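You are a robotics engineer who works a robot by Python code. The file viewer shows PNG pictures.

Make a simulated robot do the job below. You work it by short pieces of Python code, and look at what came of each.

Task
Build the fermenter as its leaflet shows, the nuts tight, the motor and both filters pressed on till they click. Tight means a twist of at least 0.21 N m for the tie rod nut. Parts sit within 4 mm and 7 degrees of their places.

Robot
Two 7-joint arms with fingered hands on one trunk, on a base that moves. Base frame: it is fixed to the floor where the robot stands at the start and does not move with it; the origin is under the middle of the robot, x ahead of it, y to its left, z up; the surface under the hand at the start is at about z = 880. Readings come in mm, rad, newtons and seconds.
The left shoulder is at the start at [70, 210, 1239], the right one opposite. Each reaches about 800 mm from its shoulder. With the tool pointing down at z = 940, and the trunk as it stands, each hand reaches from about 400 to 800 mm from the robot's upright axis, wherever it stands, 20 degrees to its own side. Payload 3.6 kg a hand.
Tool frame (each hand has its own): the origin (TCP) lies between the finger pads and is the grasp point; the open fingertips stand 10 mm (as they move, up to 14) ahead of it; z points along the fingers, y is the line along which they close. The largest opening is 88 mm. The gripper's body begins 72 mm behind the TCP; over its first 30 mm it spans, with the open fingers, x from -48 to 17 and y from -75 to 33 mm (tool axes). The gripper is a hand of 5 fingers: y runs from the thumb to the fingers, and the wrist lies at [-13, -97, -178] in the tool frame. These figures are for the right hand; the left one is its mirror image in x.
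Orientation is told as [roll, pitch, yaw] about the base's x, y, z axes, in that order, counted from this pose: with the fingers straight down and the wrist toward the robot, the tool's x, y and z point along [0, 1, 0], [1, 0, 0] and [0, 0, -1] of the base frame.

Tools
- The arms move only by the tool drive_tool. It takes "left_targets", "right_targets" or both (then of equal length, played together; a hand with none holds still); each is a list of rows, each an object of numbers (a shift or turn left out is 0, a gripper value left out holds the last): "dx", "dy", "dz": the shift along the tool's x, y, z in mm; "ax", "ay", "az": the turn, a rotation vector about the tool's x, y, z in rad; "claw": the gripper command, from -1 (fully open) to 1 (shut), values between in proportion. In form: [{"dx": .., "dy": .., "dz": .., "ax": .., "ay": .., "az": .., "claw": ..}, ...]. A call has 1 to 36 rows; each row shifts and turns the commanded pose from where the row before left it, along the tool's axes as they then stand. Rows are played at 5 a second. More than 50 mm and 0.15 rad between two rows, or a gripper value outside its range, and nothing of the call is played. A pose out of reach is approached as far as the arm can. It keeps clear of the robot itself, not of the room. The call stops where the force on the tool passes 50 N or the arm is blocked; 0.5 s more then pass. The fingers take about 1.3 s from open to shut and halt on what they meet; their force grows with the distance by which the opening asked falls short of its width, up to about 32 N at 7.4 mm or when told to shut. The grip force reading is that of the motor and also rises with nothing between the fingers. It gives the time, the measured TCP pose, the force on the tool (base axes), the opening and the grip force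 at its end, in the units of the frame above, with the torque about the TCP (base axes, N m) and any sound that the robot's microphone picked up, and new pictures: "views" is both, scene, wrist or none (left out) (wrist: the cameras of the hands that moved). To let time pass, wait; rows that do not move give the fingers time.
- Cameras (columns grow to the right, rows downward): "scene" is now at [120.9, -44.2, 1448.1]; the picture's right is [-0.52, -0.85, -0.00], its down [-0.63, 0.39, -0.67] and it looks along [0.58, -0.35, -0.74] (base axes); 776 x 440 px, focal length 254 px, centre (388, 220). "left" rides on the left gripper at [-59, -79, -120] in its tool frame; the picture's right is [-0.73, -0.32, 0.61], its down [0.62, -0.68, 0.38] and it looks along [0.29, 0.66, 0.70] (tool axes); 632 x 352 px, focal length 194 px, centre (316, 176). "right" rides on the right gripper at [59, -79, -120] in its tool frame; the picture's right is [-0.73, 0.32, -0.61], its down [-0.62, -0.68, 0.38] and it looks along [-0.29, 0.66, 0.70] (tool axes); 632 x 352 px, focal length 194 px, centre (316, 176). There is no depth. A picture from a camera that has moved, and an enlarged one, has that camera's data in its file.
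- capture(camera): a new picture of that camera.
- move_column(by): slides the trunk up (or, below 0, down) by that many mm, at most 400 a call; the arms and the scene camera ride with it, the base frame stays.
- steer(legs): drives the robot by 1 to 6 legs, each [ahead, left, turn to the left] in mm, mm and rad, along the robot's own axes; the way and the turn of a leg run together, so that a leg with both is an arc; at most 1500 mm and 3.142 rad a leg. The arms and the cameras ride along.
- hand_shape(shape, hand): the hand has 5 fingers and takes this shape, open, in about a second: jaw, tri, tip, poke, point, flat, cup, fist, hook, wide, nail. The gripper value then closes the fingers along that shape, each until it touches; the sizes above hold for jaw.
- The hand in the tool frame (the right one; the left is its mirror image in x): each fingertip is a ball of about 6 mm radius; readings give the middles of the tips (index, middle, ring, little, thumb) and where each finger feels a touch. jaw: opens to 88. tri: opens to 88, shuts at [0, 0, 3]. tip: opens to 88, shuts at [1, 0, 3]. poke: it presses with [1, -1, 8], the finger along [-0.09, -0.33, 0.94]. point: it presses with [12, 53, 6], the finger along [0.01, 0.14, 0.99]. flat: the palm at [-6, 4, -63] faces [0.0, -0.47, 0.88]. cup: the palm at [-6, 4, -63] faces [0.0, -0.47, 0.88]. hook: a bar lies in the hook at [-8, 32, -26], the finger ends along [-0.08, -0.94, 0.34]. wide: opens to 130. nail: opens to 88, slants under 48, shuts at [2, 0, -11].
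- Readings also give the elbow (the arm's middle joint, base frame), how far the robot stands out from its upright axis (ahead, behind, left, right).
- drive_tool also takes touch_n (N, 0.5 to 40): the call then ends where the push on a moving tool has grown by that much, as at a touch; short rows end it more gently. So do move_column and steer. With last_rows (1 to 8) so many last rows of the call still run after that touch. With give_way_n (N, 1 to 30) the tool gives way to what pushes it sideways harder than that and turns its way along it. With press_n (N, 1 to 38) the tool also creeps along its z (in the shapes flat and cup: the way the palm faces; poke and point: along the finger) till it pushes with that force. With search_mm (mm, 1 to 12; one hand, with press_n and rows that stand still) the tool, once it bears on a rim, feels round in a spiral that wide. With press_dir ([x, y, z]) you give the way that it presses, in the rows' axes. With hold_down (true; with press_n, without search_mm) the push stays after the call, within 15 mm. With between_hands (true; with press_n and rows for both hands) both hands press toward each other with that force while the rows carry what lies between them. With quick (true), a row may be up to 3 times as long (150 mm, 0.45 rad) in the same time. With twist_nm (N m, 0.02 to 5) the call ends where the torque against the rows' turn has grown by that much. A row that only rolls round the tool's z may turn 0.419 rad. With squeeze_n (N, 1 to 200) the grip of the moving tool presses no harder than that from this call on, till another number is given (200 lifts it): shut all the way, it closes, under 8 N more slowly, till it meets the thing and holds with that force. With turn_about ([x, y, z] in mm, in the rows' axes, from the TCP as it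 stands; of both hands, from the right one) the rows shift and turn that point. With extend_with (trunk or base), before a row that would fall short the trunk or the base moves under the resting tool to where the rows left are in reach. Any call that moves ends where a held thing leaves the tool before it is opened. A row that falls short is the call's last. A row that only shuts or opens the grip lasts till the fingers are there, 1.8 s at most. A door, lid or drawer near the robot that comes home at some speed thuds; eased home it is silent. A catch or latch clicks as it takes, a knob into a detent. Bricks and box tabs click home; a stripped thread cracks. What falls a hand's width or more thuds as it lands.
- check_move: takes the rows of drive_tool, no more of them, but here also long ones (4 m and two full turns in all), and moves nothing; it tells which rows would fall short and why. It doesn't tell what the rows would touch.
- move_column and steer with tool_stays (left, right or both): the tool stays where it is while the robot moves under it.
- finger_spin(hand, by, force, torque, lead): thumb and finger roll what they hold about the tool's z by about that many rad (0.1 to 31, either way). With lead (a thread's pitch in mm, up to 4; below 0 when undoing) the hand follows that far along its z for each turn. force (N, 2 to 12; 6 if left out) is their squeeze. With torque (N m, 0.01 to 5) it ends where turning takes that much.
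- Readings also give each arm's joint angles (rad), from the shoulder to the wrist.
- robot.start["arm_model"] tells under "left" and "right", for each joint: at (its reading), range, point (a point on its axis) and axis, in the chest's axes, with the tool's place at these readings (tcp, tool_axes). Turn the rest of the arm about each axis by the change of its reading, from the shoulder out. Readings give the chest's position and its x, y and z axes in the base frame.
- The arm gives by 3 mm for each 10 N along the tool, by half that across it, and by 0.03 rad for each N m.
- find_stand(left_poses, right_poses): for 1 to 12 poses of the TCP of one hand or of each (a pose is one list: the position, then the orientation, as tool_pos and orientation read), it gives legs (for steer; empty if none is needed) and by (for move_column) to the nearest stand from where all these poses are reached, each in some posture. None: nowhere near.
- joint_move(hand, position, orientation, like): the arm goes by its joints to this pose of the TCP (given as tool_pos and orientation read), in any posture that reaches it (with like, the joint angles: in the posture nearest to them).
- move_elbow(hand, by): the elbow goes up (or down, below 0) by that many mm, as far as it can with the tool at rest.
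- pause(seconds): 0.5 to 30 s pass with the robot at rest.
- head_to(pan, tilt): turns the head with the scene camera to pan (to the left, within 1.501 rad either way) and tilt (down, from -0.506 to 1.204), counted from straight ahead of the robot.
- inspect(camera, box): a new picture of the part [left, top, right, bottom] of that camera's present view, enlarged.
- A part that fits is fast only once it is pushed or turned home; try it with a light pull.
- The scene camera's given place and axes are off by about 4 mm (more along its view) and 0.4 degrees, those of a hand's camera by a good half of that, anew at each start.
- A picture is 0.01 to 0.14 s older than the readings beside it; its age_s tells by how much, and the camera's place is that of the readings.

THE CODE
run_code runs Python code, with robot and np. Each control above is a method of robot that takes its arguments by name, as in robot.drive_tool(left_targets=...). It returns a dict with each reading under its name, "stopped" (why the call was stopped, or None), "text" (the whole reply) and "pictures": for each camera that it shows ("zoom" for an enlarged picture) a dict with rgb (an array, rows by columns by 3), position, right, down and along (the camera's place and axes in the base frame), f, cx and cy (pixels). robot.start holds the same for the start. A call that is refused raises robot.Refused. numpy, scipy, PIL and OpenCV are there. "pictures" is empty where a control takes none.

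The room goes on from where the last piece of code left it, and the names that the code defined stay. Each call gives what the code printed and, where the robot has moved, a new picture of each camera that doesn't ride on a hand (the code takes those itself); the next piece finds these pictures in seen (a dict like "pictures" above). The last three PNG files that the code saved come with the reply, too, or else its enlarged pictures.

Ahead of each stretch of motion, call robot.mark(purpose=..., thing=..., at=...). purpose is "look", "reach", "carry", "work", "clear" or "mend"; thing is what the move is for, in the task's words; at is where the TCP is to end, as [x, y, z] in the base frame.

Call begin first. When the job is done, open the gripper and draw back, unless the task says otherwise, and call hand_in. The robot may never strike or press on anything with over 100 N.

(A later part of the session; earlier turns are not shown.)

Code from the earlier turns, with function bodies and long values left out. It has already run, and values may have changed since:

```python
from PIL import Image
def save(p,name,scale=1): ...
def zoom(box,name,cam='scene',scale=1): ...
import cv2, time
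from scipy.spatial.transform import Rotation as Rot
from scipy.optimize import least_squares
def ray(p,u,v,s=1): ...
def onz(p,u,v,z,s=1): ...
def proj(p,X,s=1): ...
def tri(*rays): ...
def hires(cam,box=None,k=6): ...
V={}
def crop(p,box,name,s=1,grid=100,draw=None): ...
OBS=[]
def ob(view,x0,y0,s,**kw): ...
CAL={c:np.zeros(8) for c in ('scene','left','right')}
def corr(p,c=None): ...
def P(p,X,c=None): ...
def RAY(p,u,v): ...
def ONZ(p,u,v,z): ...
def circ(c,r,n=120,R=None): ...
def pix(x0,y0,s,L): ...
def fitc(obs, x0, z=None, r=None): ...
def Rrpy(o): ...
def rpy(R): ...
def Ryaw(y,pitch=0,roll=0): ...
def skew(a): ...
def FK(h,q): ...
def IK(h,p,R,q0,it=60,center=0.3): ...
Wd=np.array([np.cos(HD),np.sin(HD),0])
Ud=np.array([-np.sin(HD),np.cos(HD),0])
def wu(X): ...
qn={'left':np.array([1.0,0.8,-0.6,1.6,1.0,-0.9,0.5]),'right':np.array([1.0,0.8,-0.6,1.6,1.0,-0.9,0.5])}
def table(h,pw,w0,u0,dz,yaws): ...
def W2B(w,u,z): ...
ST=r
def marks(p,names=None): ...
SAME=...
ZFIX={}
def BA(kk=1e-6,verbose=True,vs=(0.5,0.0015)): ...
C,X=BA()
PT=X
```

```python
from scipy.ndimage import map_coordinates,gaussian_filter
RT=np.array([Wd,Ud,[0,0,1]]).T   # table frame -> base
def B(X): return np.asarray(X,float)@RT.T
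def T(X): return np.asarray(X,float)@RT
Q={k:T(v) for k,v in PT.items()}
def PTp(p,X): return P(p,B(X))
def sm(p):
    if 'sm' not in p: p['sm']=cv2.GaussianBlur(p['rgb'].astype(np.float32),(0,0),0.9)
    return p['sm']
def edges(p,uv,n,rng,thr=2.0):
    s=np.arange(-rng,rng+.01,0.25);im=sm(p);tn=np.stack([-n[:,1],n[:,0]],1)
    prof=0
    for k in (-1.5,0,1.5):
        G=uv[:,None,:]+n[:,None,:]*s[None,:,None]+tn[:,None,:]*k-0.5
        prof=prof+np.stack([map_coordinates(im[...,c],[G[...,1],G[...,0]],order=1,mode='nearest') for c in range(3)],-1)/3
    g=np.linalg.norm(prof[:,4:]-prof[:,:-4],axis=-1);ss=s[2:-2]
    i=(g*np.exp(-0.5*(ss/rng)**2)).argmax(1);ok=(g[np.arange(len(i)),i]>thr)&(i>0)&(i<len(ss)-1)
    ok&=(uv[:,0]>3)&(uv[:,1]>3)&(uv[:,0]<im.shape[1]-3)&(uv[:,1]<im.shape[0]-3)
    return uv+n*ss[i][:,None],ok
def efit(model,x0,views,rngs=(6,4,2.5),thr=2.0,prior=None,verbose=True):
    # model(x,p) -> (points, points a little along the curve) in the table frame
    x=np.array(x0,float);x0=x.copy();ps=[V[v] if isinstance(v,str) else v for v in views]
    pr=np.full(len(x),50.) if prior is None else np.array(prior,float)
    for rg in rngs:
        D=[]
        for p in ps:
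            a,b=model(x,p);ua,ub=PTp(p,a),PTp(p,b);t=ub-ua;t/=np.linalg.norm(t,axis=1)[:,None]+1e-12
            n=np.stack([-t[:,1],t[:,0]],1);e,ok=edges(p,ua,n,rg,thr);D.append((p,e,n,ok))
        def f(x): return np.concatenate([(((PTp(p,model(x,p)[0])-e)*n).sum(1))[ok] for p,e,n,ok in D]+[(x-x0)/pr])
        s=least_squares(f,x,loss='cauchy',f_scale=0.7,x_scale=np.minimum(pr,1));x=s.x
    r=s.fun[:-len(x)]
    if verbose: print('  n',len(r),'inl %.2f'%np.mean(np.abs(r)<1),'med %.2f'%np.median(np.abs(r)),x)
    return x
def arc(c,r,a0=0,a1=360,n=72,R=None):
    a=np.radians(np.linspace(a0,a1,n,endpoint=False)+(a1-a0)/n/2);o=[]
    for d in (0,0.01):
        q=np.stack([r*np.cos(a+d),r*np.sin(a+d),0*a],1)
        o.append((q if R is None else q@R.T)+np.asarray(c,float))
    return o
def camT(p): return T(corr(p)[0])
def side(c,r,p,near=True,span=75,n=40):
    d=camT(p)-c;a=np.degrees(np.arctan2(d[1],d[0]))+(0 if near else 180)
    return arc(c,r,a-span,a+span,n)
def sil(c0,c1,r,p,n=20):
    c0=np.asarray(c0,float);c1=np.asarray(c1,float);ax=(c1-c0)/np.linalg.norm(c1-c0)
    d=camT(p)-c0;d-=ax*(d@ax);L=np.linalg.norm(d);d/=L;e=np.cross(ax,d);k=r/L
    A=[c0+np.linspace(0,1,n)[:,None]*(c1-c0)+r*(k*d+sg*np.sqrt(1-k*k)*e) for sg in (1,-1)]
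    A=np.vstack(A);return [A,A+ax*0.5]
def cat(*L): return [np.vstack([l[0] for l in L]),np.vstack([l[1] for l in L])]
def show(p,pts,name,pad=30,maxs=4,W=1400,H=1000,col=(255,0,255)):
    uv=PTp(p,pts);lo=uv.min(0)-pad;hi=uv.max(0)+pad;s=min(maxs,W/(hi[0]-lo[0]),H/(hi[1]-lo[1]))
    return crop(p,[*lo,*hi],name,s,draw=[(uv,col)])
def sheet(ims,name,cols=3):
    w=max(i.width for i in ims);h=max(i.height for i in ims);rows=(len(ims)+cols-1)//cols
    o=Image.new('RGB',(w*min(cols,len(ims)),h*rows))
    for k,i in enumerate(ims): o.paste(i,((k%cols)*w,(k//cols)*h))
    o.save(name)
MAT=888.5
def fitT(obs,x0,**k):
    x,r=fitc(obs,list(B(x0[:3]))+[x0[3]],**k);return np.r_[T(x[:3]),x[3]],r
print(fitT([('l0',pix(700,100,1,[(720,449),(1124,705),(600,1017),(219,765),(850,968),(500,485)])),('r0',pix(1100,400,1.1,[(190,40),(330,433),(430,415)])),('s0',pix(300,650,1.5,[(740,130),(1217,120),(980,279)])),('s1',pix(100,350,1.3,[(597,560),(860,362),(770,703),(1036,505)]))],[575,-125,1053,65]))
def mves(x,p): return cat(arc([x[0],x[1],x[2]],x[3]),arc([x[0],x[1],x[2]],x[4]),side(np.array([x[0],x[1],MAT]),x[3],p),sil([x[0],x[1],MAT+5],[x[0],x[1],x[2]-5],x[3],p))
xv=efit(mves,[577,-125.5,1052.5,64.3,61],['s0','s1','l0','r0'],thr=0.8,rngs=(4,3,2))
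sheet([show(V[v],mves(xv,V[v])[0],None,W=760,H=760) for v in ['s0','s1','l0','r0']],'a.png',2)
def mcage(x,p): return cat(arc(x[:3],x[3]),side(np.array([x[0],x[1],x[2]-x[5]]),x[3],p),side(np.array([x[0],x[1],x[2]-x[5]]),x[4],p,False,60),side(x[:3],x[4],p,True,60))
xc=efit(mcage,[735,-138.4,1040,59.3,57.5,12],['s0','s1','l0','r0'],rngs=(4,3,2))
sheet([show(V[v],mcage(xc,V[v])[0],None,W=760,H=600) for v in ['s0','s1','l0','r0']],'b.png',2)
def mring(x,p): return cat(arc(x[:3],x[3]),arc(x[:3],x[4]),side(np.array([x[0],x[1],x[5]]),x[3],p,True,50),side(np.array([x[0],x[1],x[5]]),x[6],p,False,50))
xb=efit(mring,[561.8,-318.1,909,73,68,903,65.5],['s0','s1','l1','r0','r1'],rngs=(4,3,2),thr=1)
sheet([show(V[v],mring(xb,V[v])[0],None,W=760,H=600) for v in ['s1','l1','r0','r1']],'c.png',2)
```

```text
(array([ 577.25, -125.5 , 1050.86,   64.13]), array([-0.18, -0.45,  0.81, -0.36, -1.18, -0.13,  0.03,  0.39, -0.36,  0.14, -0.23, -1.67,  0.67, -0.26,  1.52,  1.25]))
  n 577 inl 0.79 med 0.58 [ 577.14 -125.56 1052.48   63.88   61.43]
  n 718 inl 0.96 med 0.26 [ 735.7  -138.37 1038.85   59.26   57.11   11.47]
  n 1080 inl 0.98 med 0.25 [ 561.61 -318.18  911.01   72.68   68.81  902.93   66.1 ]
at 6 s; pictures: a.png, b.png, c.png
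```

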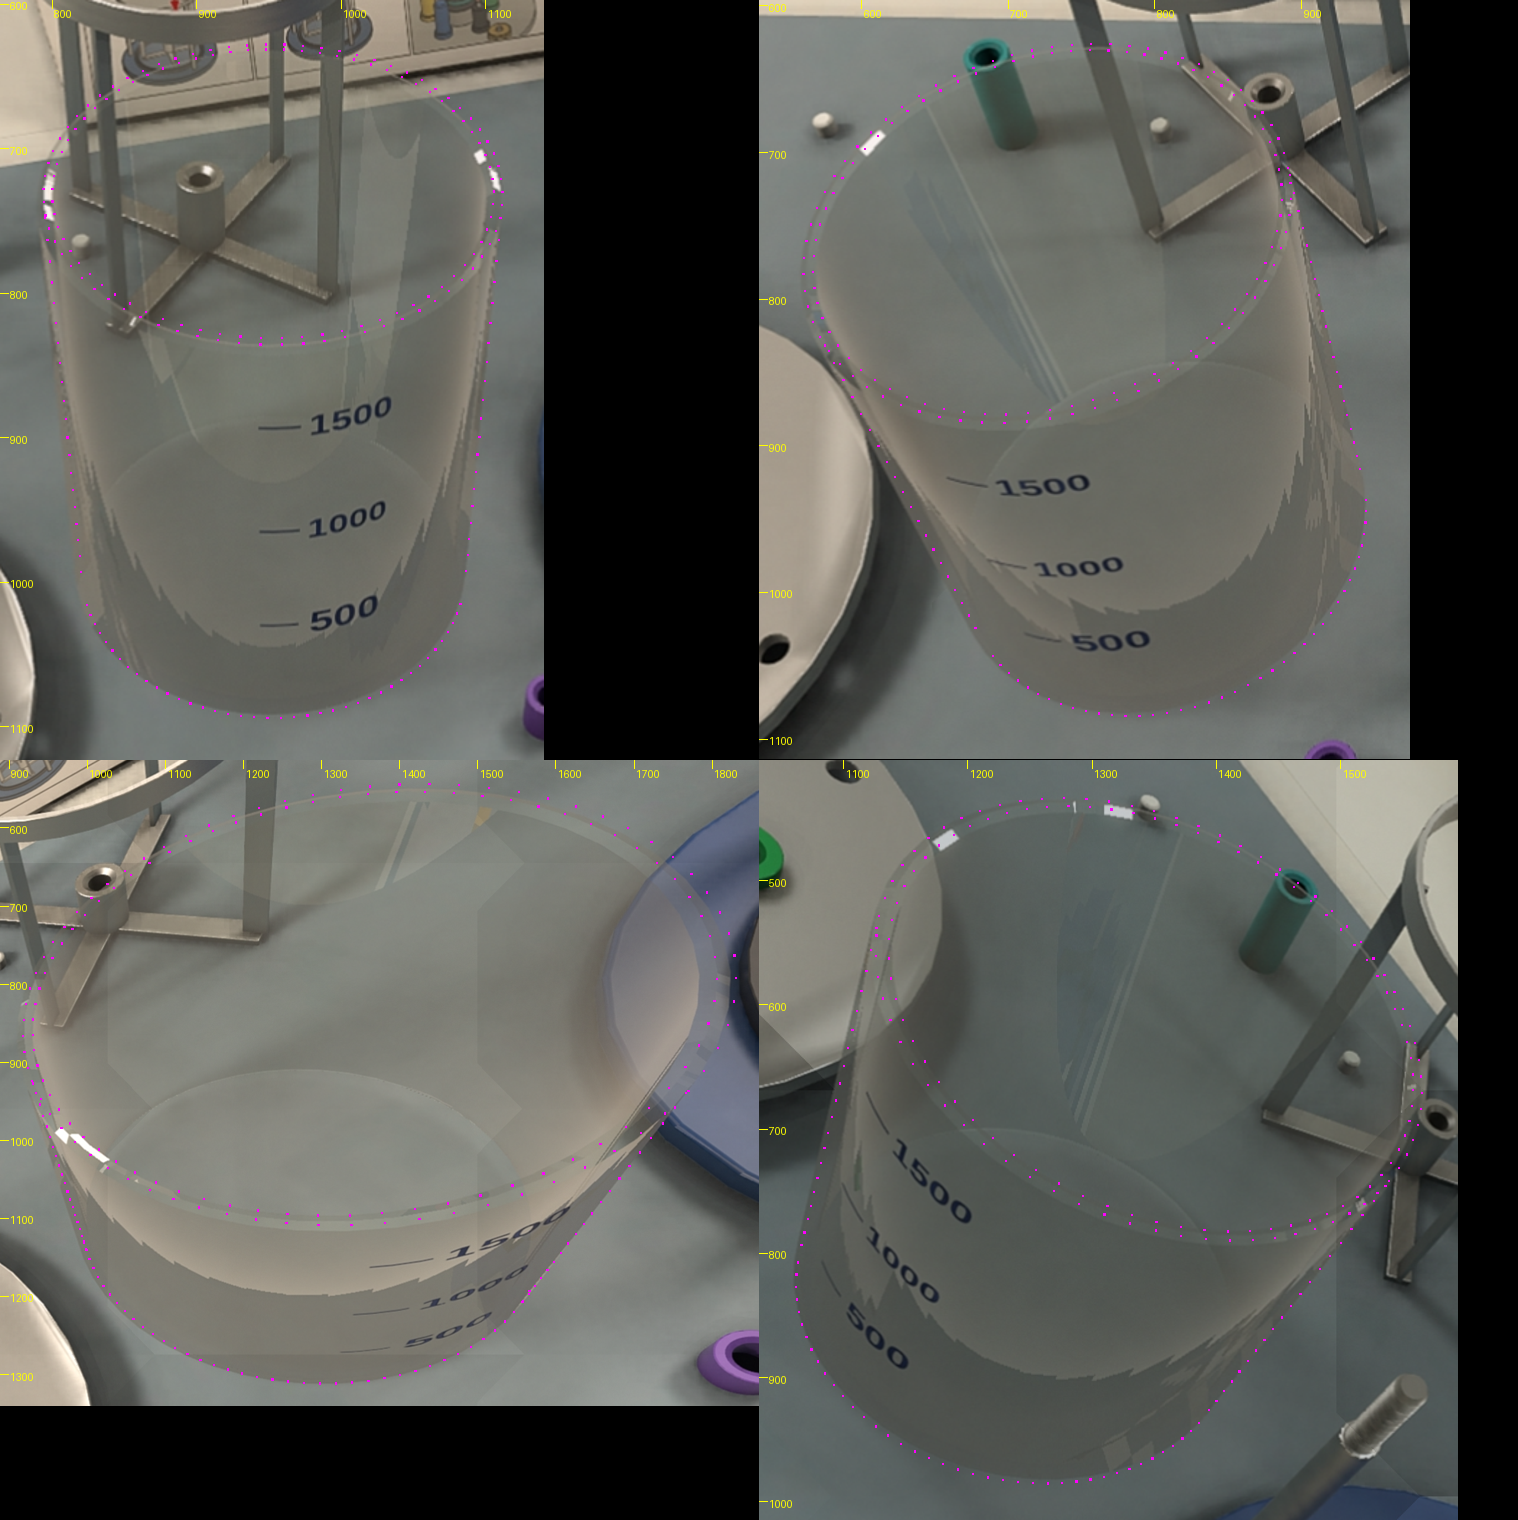

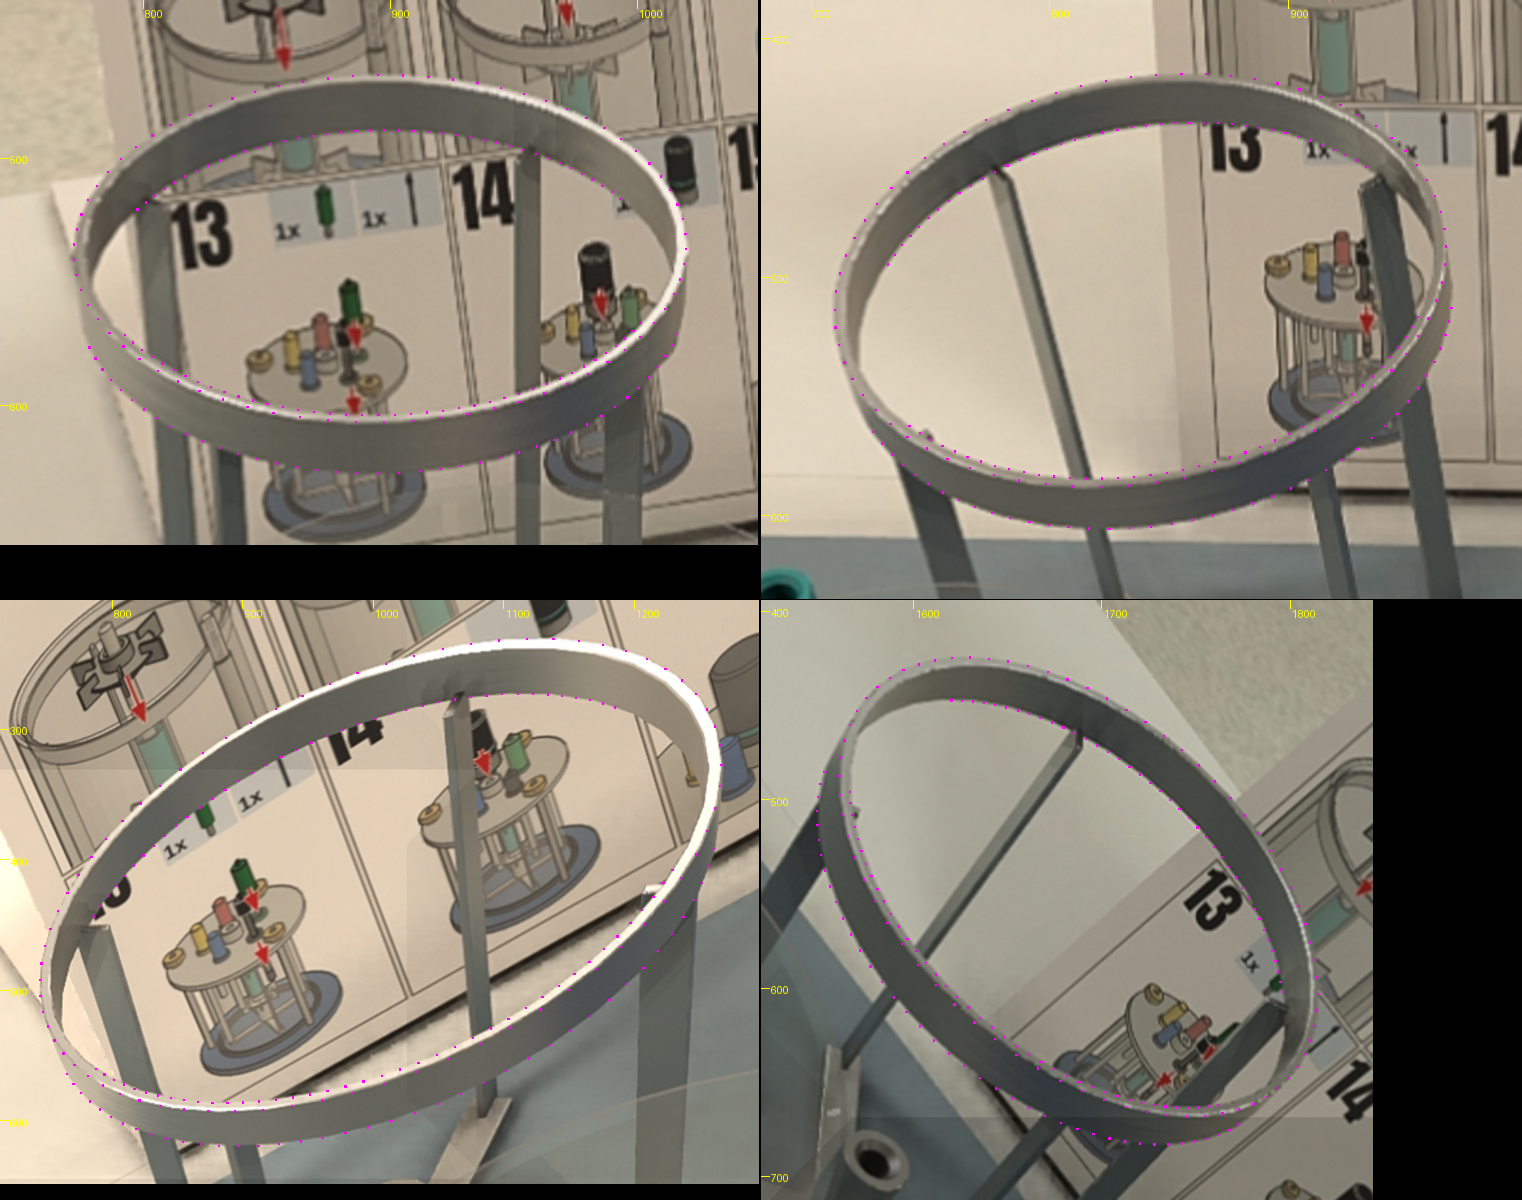

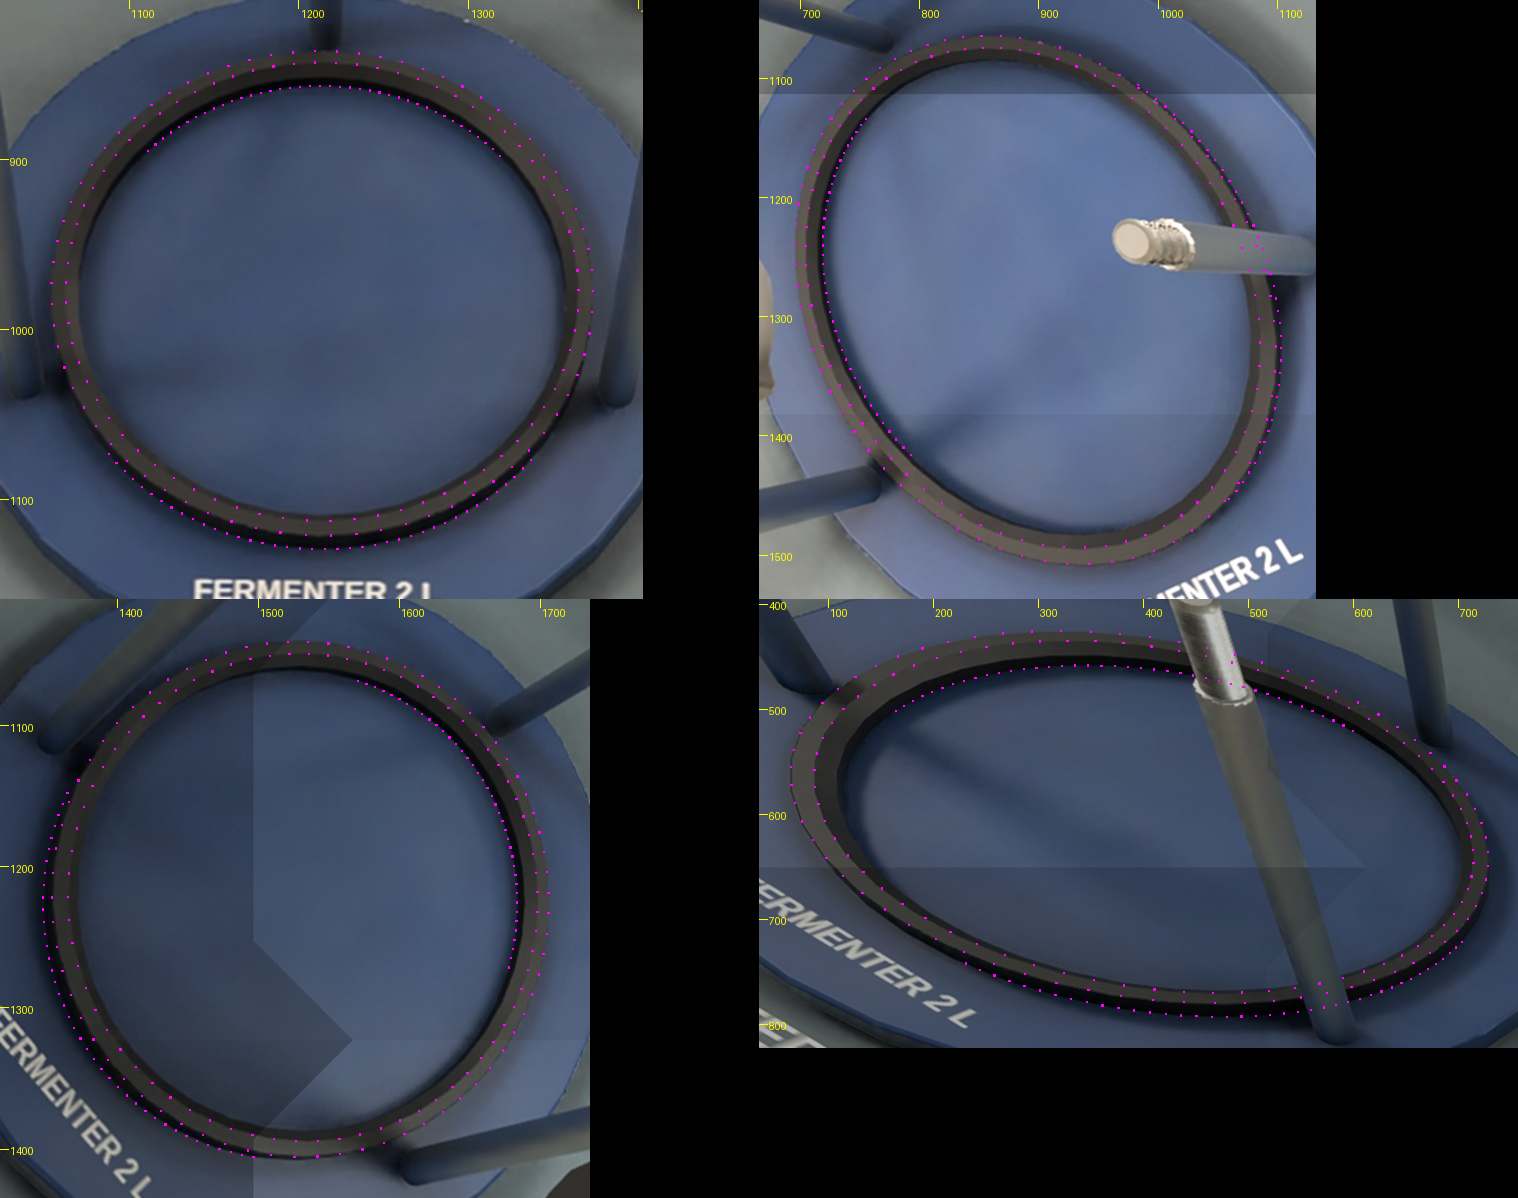

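```python
from scipy.spatial.transform import Slerp
LOG=[]
def upd(r):
    global ST
    ST=r;LOG.append({k:v for k,v in r.items() if k!='pictures'});return r
def pose(h,r=None):
    r=ST if r is None else r
    return T(np.array(r[h+'_tool_pos'])),RT.T@Rrpy(r[h+'_orientation'])
def RY(yaw,pitch=0,roll=0): return Rrpy(np.radians([roll,pitch,yaw]))
def brief(r,hs=('left','right')):
    print('t',r.get('time'),'stopped:',r['stopped'])
    for h in hs:
        p,R=pose(h,r)
        print(' ',h,p,np.degrees(rpy(R)),'F',T(np.array(r[h+'_force'])),'M',T(np.array(r[h+'_wrist_torque'])),'w',r[h+'_grip_width'],'gf',r[h+'_gripper_force'],'q',np.array(r[h+'_joint angles']))
    known=('time','left_tool','left_orient','left_force','left_wrist','left_grip','left_shape','left_fingertips','left_joint','left_elbow','right_tool','right_orient','right_force','right_wrist','right_grip','right_shape','right_fingertips','right_joint','right_elbow','trunk','robot x','stands','chest','head pan')
    for l in r['text'].split('\n'):
        if l.strip() and not l.startswith(known): print('  >',l)
def dense(start,wps,blend=40):
    # wps: (pos, R or None, [blend]); orientation changes evenly between the way points that give one
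    pts=[np.array(start[0],float)]+[np.array(w[0],float) for w in wps]
    L=[np.linalg.norm(b-a) for a,b in zip(pts,pts[1:])];n=len(L)
    bl=[0]+[min(w[2] if len(w)>2 else blend,L[i]*(0.5 if i>0 else 0.95),L[i+1]*(0.5 if i+1<n-1 else 0.95)) for i,w in enumerate(wps[:-1])]+[0]
    out=[pts[0]];mk=[0]
    for i in range(n):
        d=(pts[i+1]-pts[i])/max(L[i],1e-9);a=pts[i]+d*bl[i];b=pts[i+1]-d*bl[i+1]
        out+=list(a+np.linspace(0,1,61)[1:,None]*(b-a))
        if i<n-1 and bl[i+1]>0:
            c=pts[i+1]+(pts[i+2]-pts[i+1])/max(L[i+1],1e-9)*bl[i+1];t=np.linspace(0,1,31)[1:,None]
            out+=list((1-t)**2*b+2*t*(1-t)*pts[i+1]+t*t*c);mk.append(len(out)-16)
        else: mk.append(len(out)-1)
    out=np.array(out);s=np.r_[0,np.cumsum(np.linalg.norm(np.diff(out,axis=0),axis=1)+1e-4)]
    ks=[0];Rs=[start[1]]
    for i,w in enumerate(wps):
        if w[1] is not None: ks.append(s[mk[i+1]]);Rs.append(w[1])
    if ks[-1]<s[-1]: ks.append(s[-1]);Rs.append(Rs[-1])
    return out,Slerp(ks,Rot.from_matrix(np.array(Rs)))(np.clip(s,0,ks[-1]))
def timed(start,wps,v=220,w=0.6,acc=500,n=None,blend=40):
    Pp,Rr=dense(start,wps,blend)
    ds=np.maximum(np.linalg.norm(np.diff(Pp,axis=0),axis=1),(Rr[:-1].inv()*Rr[1:]).magnitude()*v/w)+1e-6
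    s=np.r_[0,np.cumsum(ds)];S=s[-1];vm=min(v,np.sqrt(S*acc));ta=vm/acc;Tt=S/vm+ta
    n=max(int(np.ceil(Tt*5)),n or 1);t=np.linspace(0,Tt,n+1)[1:]
    ss=np.where(t<ta,acc*t*t/2,np.where(t>Tt-ta,S-acc*(Tt-t)**2/2,vm*(t-ta/2)));ss=np.clip(ss,0,S)
    return list(zip(np.stack([np.interp(ss,s,Pp[:,i]) for i in range(3)],1),Slerp(s,Rr)(ss).as_matrix()))
def torows(start,seq,claw=None):
    p,R=start;rows=[]
    for i,(p2,R2) in enumerate(seq):
        d=R.T@(p2-p);a=Rot.from_matrix(R.T@R2).as_rotvec()
        row=dict(zip(('dx','dy','dz','ax','ay','az'),[float(x) for x in np.r_[d,a]]))
        if claw is not None:
            c=claw(i,len(seq)) if callable(claw) else claw
            if c is not None: row['claw']=float(c)
        rows.append(row);p,R=p2,R2
    return rows
def plan(left=None,right=None,lclaw=None,rclaw=None,sync=True,tail=0,**k):
    D={h:w for h,w in (('left',left),('right',right)) if w is not None}
    S={h:timed(pose(h),w,**k) for h,w in D.items()};n=max(len(s) for s in S.values());out={}
    for h in D:
        if len(S[h])<n: S[h]=timed(pose(h),D[h],n=n,**k) if sync else S[h]+[S[h][-1]]*(n-len(S[h]))
        S[h]+=[S[h][-1]]*tail
        out[h+'_targets']=torows(pose(h),S[h],lclaw if h=='left' else rclaw)
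    return out
def check(pl):
    r=robot.check_move(**pl);print('check (%d rows):'%len(list(pl.values())[0]),r['text'])
def go(pl,**k):
    r=upd(robot.drive_tool(**pl,**k));brief(r,[h for h in ('left','right') if h+'_targets' in pl]);return r
def mark(purpose,thing,at): robot.mark(purpose=purpose,thing=thing,at=[float(round(x,1)) for x in B(at)])
def tips(h): return np.array(ST[h+'_fingertips'])
def tipsT(h):
    p,R=pose(h);return p+tips(h)@R.T
mark('reach','glass vessel',[577,-125.6,1050])
r=upd(robot.hand_shape(shape='wide',hand='left'));brief(r);print(tips('left'))
pz=hires('scene',[400,70,500,190]);crop(pz,[0,0,pz['rgb'].shape[1],pz['rgb'].shape[0]],'a.png',1.5,draw=[(PTp(pz,tipsT('left')),(255,0,255))])
pl=hires('left',[200,110,420,330],k=4);crop(pl,[0,0,pl['rgb'].shape[1],pl['rgb'].shape[0]],'b.png',1.2,draw=[(PTp(pl,tipsT('left')),(255,0,255))])
```

```text
t 6.5 stopped: None
  left [ 572.44 -403.92 1299.1 ] [0.06 0.17 0.29] F [ 1.   -0.23  0.7 ] M [-0.    0.05 -0.01] w 127.3 gf 0.0 q [ 2.18  0.09 -1.73  1.62  1.52 -1.41  1.53]
  right [ 431.77 -731.25 1320.9 ] [0.11 0.17 0.41] F [ 0.4   0.43 -0.5 ] M [ 0.03  0.01 -0.02] w 87.7 gf 0.1 q [ 0.95  2.11 -0.52  2.16  1.94 -1.16  0.29]
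[[ -5.1  69.  -10.8]
 [  8.7  68.8  -8.9]
 [ 23.1  67.5 -11.1]
 [ 38.2  63.4 -28.8]
 [  0.  -69.9 -12.2]]
at 6 s; pictures: scene, a.png, b.png
```

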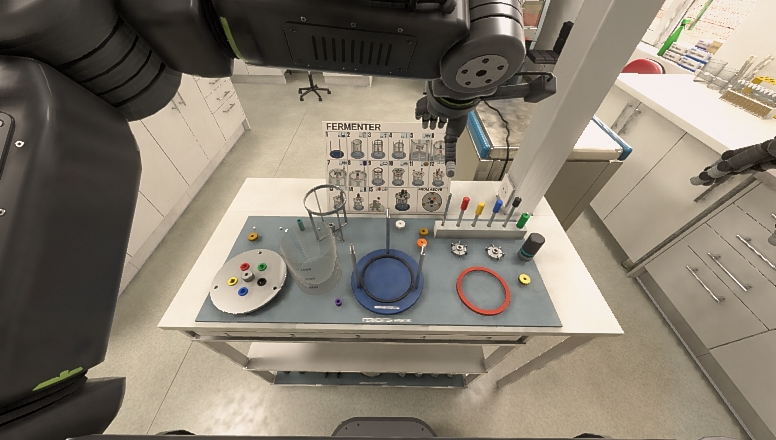

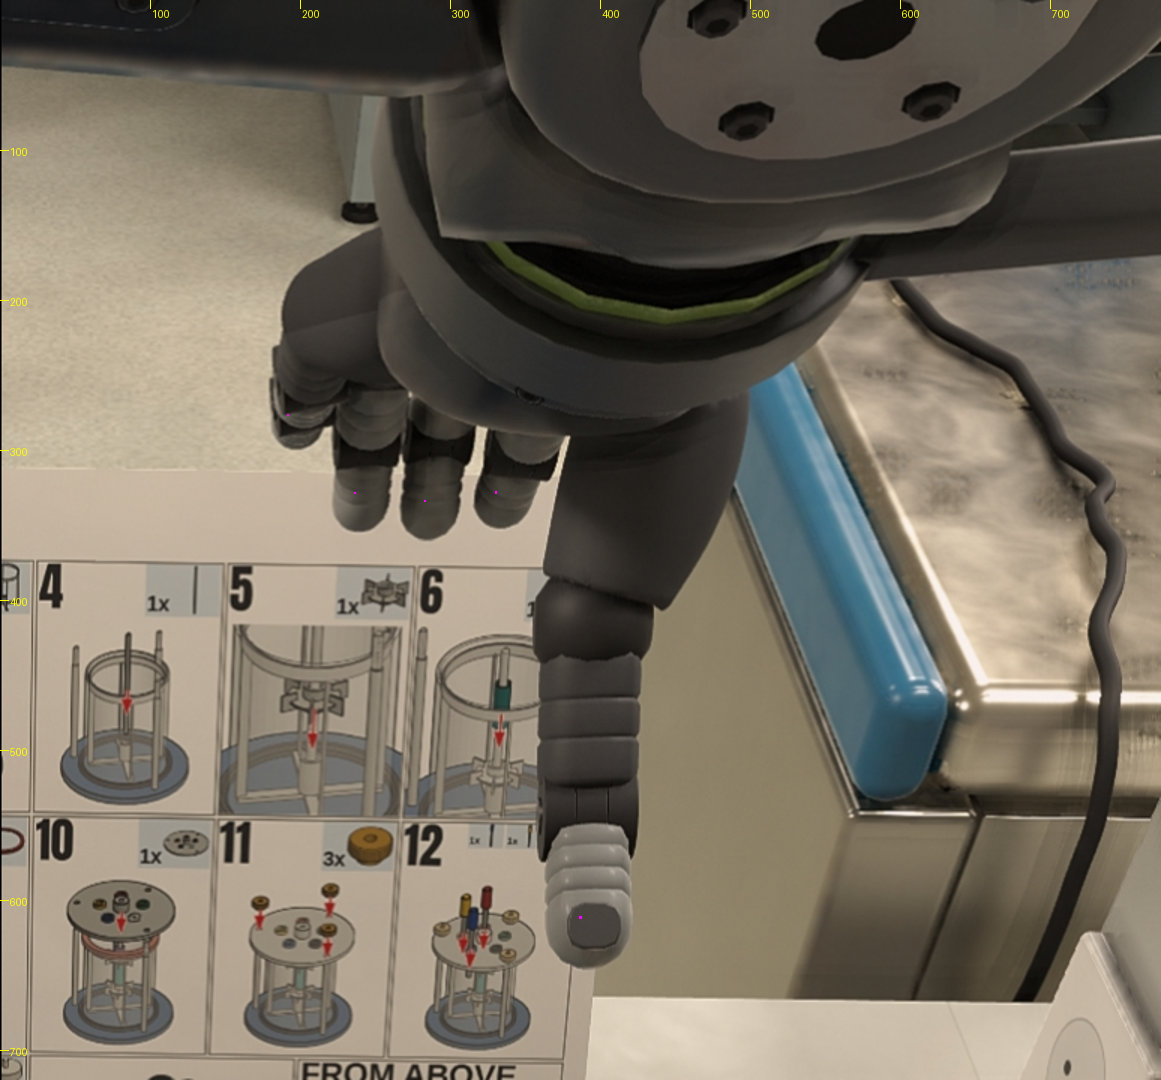

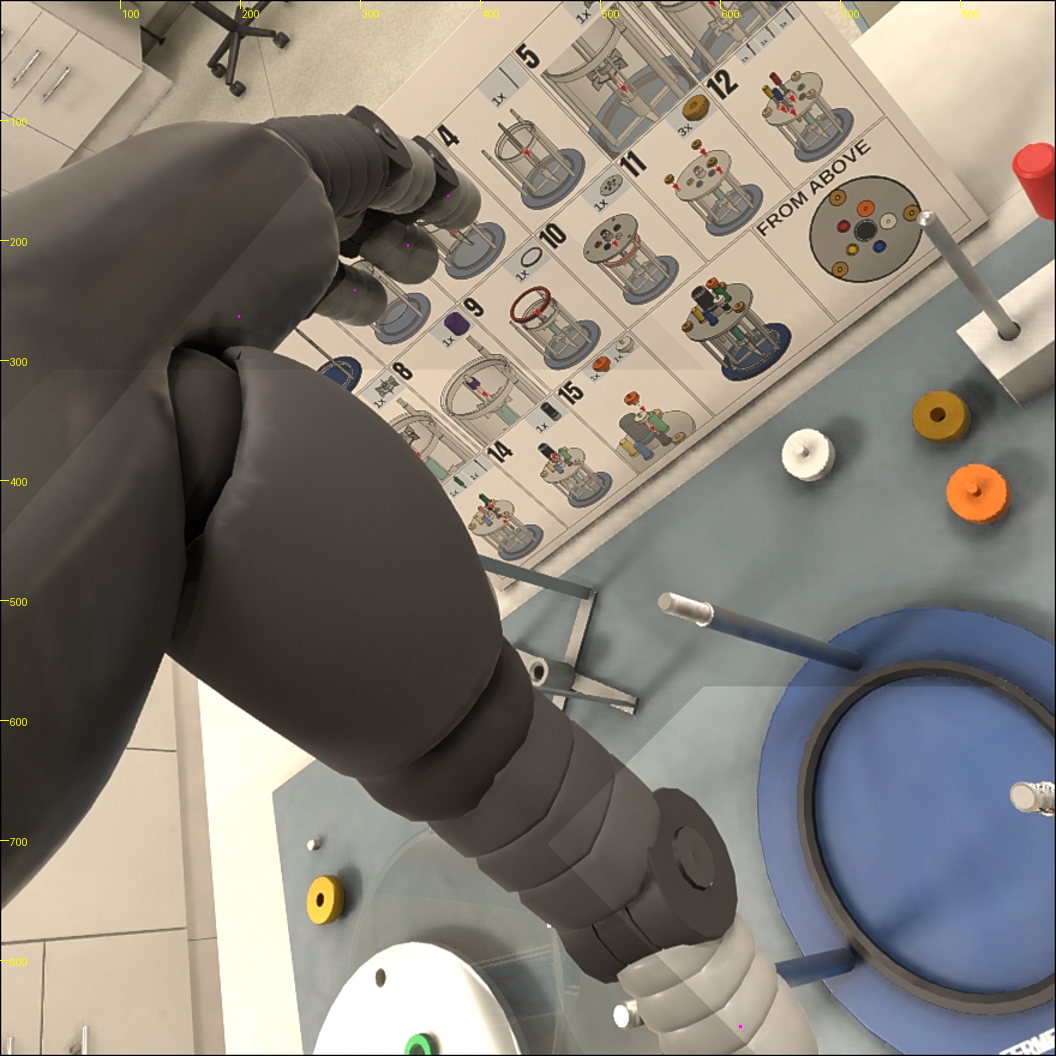

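```python
def toTool(h,Xb):
    p,R=pose(h);return R.T@(T(Xb)-p)
for n,a,b in (('thumb IP',(587,808),(620,890)),('thumb MCP',(593,615),(420,730)),('index DIP',(522,452),(420,180)),('index PIP',(540,400),(362,150))):
    X,e=tri(RAY(pz,a[0]/1.5,a[1]/1.5),RAY(pl,b[0]/1.2,b[1]/1.2));print(n,toTool('left',X),e)
VC=np.array([577.1,-125.6]);BC=np.array([561.7,-318.1]);RIM=1052.5
Rw=62.3
def vpose(h,c,z,th=90):
    s=1 if h=='left' else -1;a=np.radians(th)*s
    return np.array([c[0]+Rw*np.cos(a),c[1]+Rw*np.sin(a),z]),RY(-s*(180-th))
gl,gr=vpose('left',VC,RIM-17),vpose('right',VC,RIM-17)
up=np.array([0,0,1.])
pl1=plan(left=[(np.array([585,-150,1230]),None,120),(gl[0]+up*45,gl[1])],right=[(np.array([540,-330,1230]),None,120),(gr[0]+up*45,gr[1])])
check(pl1)
```

```text
thumb IP [ -0.18 -56.75 -24.31] [0.86 0.86]
thumb MCP [  0.6  -41.08 -48.16] [0.33 0.33]
index DIP [ -7.21  62.13 -22.77] [0.08 0.08]
index PIP [ -7.46  57.64 -36.72] [1.55 1.55]
check (17 rows): right hand would fall short: row 12, 13, 14, 15, 16, 17 (row 12: joint 1, 2 at its end (1 is at the shoulder); short by 5.0 mm and 0.017 rad; another posture of the arm reaches the last pose; with extend_with the robot looks for a place from which the rows are in reach)
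left fingertips at the last pose, as now bent (base frame): [[512.0, -283.0, 1092.0], [526.0, -286.0, 1090.0], [540.0, -289.0, 1092.0], [555.0, -289.0, 1110.0], [555.0, -151.0, 1093.0]]
right fingertips at the last pose, as now bent (base frame): [[511.0, -290.0, 1080.0], [525.0, -293.0, 1079.0], [538.0, -297.0, 1082.0], [550.0, -302.0, 1098.0], [489.0, -387.0, 1082.0]]
at 6 s; pictures: scene
```

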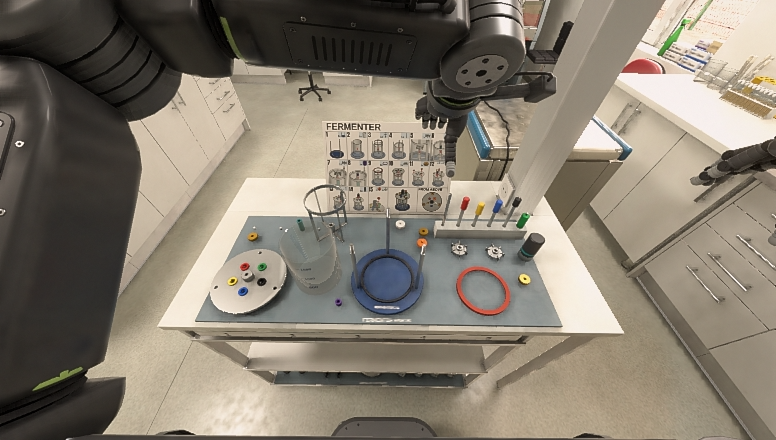

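```python
def chestT(r=None):
    r=ST if r is None else r
    A=np.array(r['chest axes']).T;U,_,Vt=np.linalg.svd(A);A=U@Vt
    if A[1,0]*np.sin(r['robot x, y, heading'][2])<0: A=A.T
    return T(np.array(r['chest position'])),RT.T@A
def ikT(h,p,R,q0,**k):
    c,A=chestT();q,e,mg,pts=IK(h,A.T@(np.array(p)-c),A.T@R,q0,**k);return q,e,mg,pts@A.T+c
def fkT(h,q):
    c,A=chestT();p,R,pts,_=FK(h,q);return A@p+c,A@R,pts@A.T+c
for h in ('left','right'): print(fkT(h,ST[h+'_joint angles'])[0],pose(h)[0])
CC=np.array([735.5,-138.4]);CTOP=1038.9
for h in ('left','right'):
    q=qn[h]
    for n,(p,R) in dict(pre=vpose(h,VC,1080),g=vpose(h,VC,1035),up=vpose(h,VC,1265),over=vpose(h,BC,1265),set=vpose(h,BC,1050),cage=vpose(h,CC,1033),cageup=vpose(h,CC,1260),cage120=vpose(h,CC,1033,120),cageup120=vpose(h,CC,1260,120)).items():
        q,e,mg,pts=ikT(h,p,R,q,it=100);print(h,n,q,'err %.1f mg %.2f'%(e,mg),'elbow',pts[3].round(0))
```

```text
[ 569.99 -401.5  1299.6 ] [ 572.44 -403.92 1299.1 ]
[ 430.   -728.32 1324.16] [ 431.77 -731.25 1320.9 ]
left pre [ 1.47  1.07 -1.62  1.59  2.13 -1.15 -1.23] err 0.0 mg 0.26 elbow [ 325.  151. 1300.]
left g [ 1.33  1.05 -1.57  1.55  2.08 -1.1  -1.28] err 0.0 mg 0.31 elbow [ 328.  147. 1276.]
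left up [ 2.08  1.01 -1.9   1.53  2.4  -1.39 -1.11] err 0.0 mg 0.03 elbow [ 321.  142. 1401.]
left over [ 1.91  0.69 -1.64  1.69  2.21 -1.14 -0.63] err 0.0 mg 0.27 elbow [ 396.   69. 1403.]
left set [ 1.35  0.71 -1.57  1.73  1.78 -0.93 -0.7 ] err 0.0 mg 0.49 elbow [ 401.   74. 1265.]
left cage [ 1.39  0.22 -1.39  0.03  2.06 -1.41 -1.83] err 48.4 mg 0.00 elbow [ 457.  -65. 1268.]
left cageup [ 1.79  0.26 -1.78  0.1   2.44 -1.41 -1.59] err 189.7 mg 0.00 elbow [ 453.  -52. 1380.]
left cage120 [ 2.97 -0.4  -0.11  0.03  2.86 -1.41 -3.  ] err 2008.7 mg 0.00 elbow [ 177. -228. 1601.]
left cageup120 [ 2.97  1.24  0.42  0.03  2.52 -1.41 -3.  ] err 1673.6 mg 0.00 elbow [ 143.  189. 1410.]
right pre [ 1.43  0.17 -1.57  1.38  1.7  -0.92 -0.45] err 0.0 mg 0.49 elbow [ 463. -548. 1276.]
right g [ 1.32  0.16 -1.56  1.34  1.63 -0.89 -0.49] err 0.0 mg 0.52 elbow [ 457. -543. 1244.]
right up [ 1.85  0.15 -1.57  1.31  2.09 -1.09 -0.44] err 0.0 mg 0.33 elbow [ 454. -541. 1403.]
right over [ 1.92  0.72 -1.65  1.71  2.21 -1.14 -0.63] err 0.0 mg 0.27 elbow [ 395. -705. 1402.]
right set [ 1.35  0.74 -1.56  1.75  1.79 -0.93 -0.7 ] err 0.0 mg 0.49 elbow [ 400. -709. 1266.]
right cage [ 1.36 -0.35 -1.28  0.03  1.85 -1.19 -1.37] err 48.3 mg 0.00 elbow [ 432. -393. 1269.]
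right cageup [ 1.71 -0.2  -1.3   0.34  1.93 -1.37 -1.  ] err 51.0 mg 0.04 elbow [ 449. -436. 1367.]
right cage120 [ 1.31 -0.05 -1.46  0.79  1.46 -0.85 -0.27] err 0.0 mg 0.35 elbow [ 454. -480. 1245.]
right cageup120 [ 1.8  -0.05 -1.56  0.77  1.87 -1.1  -0.22] err 0.0 mg 0.32 elbow [ 455. -478. 1388.]
at 6 s; pictures: none, as the robot has not moved
```

```python
def ONZT(p,u,v,z): return T(ONZ(p,u,v,z))
for u,v in pix(100,350,1.3,[(908,524),(1135,381),(1106,528),(942,377)]):
    q=ONZT(V['s1'],u,v,891.5)[:2]-CC;print(np.degrees(np.arctan2(q[1],q[0])),np.hypot(*q))
# leaflet plane from two views
def triT(*a): 
    X,e=tri(*[RAY(V[v] if isinstance(v,str) else v,u,w) for v,u,w in a]);return T(X),e
LA,e1=triT(('s1',820+45/2,20+157/2),('s0',200+835/1.5,150+46/1.5))
LB,e2=triT(('s1',820+1490/2,20+1131/2),('r1',1000+411/1.1,450+257/1.1),('s0',1000+680/1.5,450+181/1.5))
LC,e3=triT(('s1',820+101/2,20+1112/2),('s0',200+940/1.5,150+783/1.5))
print(LA,e1,LB,e2,LC,e3)
ex=(LB-LC)/np.linalg.norm(LB-LC);ey=LC-LA;ey-=ex*(ey@ex);Hh=np.linalg.norm(ey);ey/=Hh;print(Hh,np.linalg.norm(LB-LC),ex,ey)
def rect(p,x0,y0,w,h,s):
    gx,gy=np.meshgrid(x0+(np.arange(int(w*s))+.5)/s,y0+(np.arange(int(h*s))+.5)/s)
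    uv=PTp(p,LA+gx[...,None]*ex+gy[...,None]*ey).astype(np.float32)-0.5
    return Image.fromarray(cv2.remap(p['rgb'],uv[...,0],uv[...,1],cv2.INTER_CUBIC))
pl2=hires('left',[285,115,420,250])
rect(pl2,150,0,170,90,9).save('a.png');rect(pl2,110,150,220,95,7).save('b.png');rect(V['s1'],100,0,170,90,9).save('c.png')
```

```text
134.44181622867205 56.37324868059463
-46.998665821715946 57.592776532711675
-135.10206420234528 56.464200580557375
45.852098633510636 57.32870058218086
[ 954.4  -115.46 1120.51] [0.26 0.26] [ 824.58 -516.82  894.06] [1.57 1.85 1.21] [ 829.26 -113.53  887.62] [0.03 0.03]
264.3572530929883 403.3719957719357 [-0.01 -1.    0.02] [-0.47 -0.01 -0.88]
at 6 s; pictures: a.png, b.png, c.png
```

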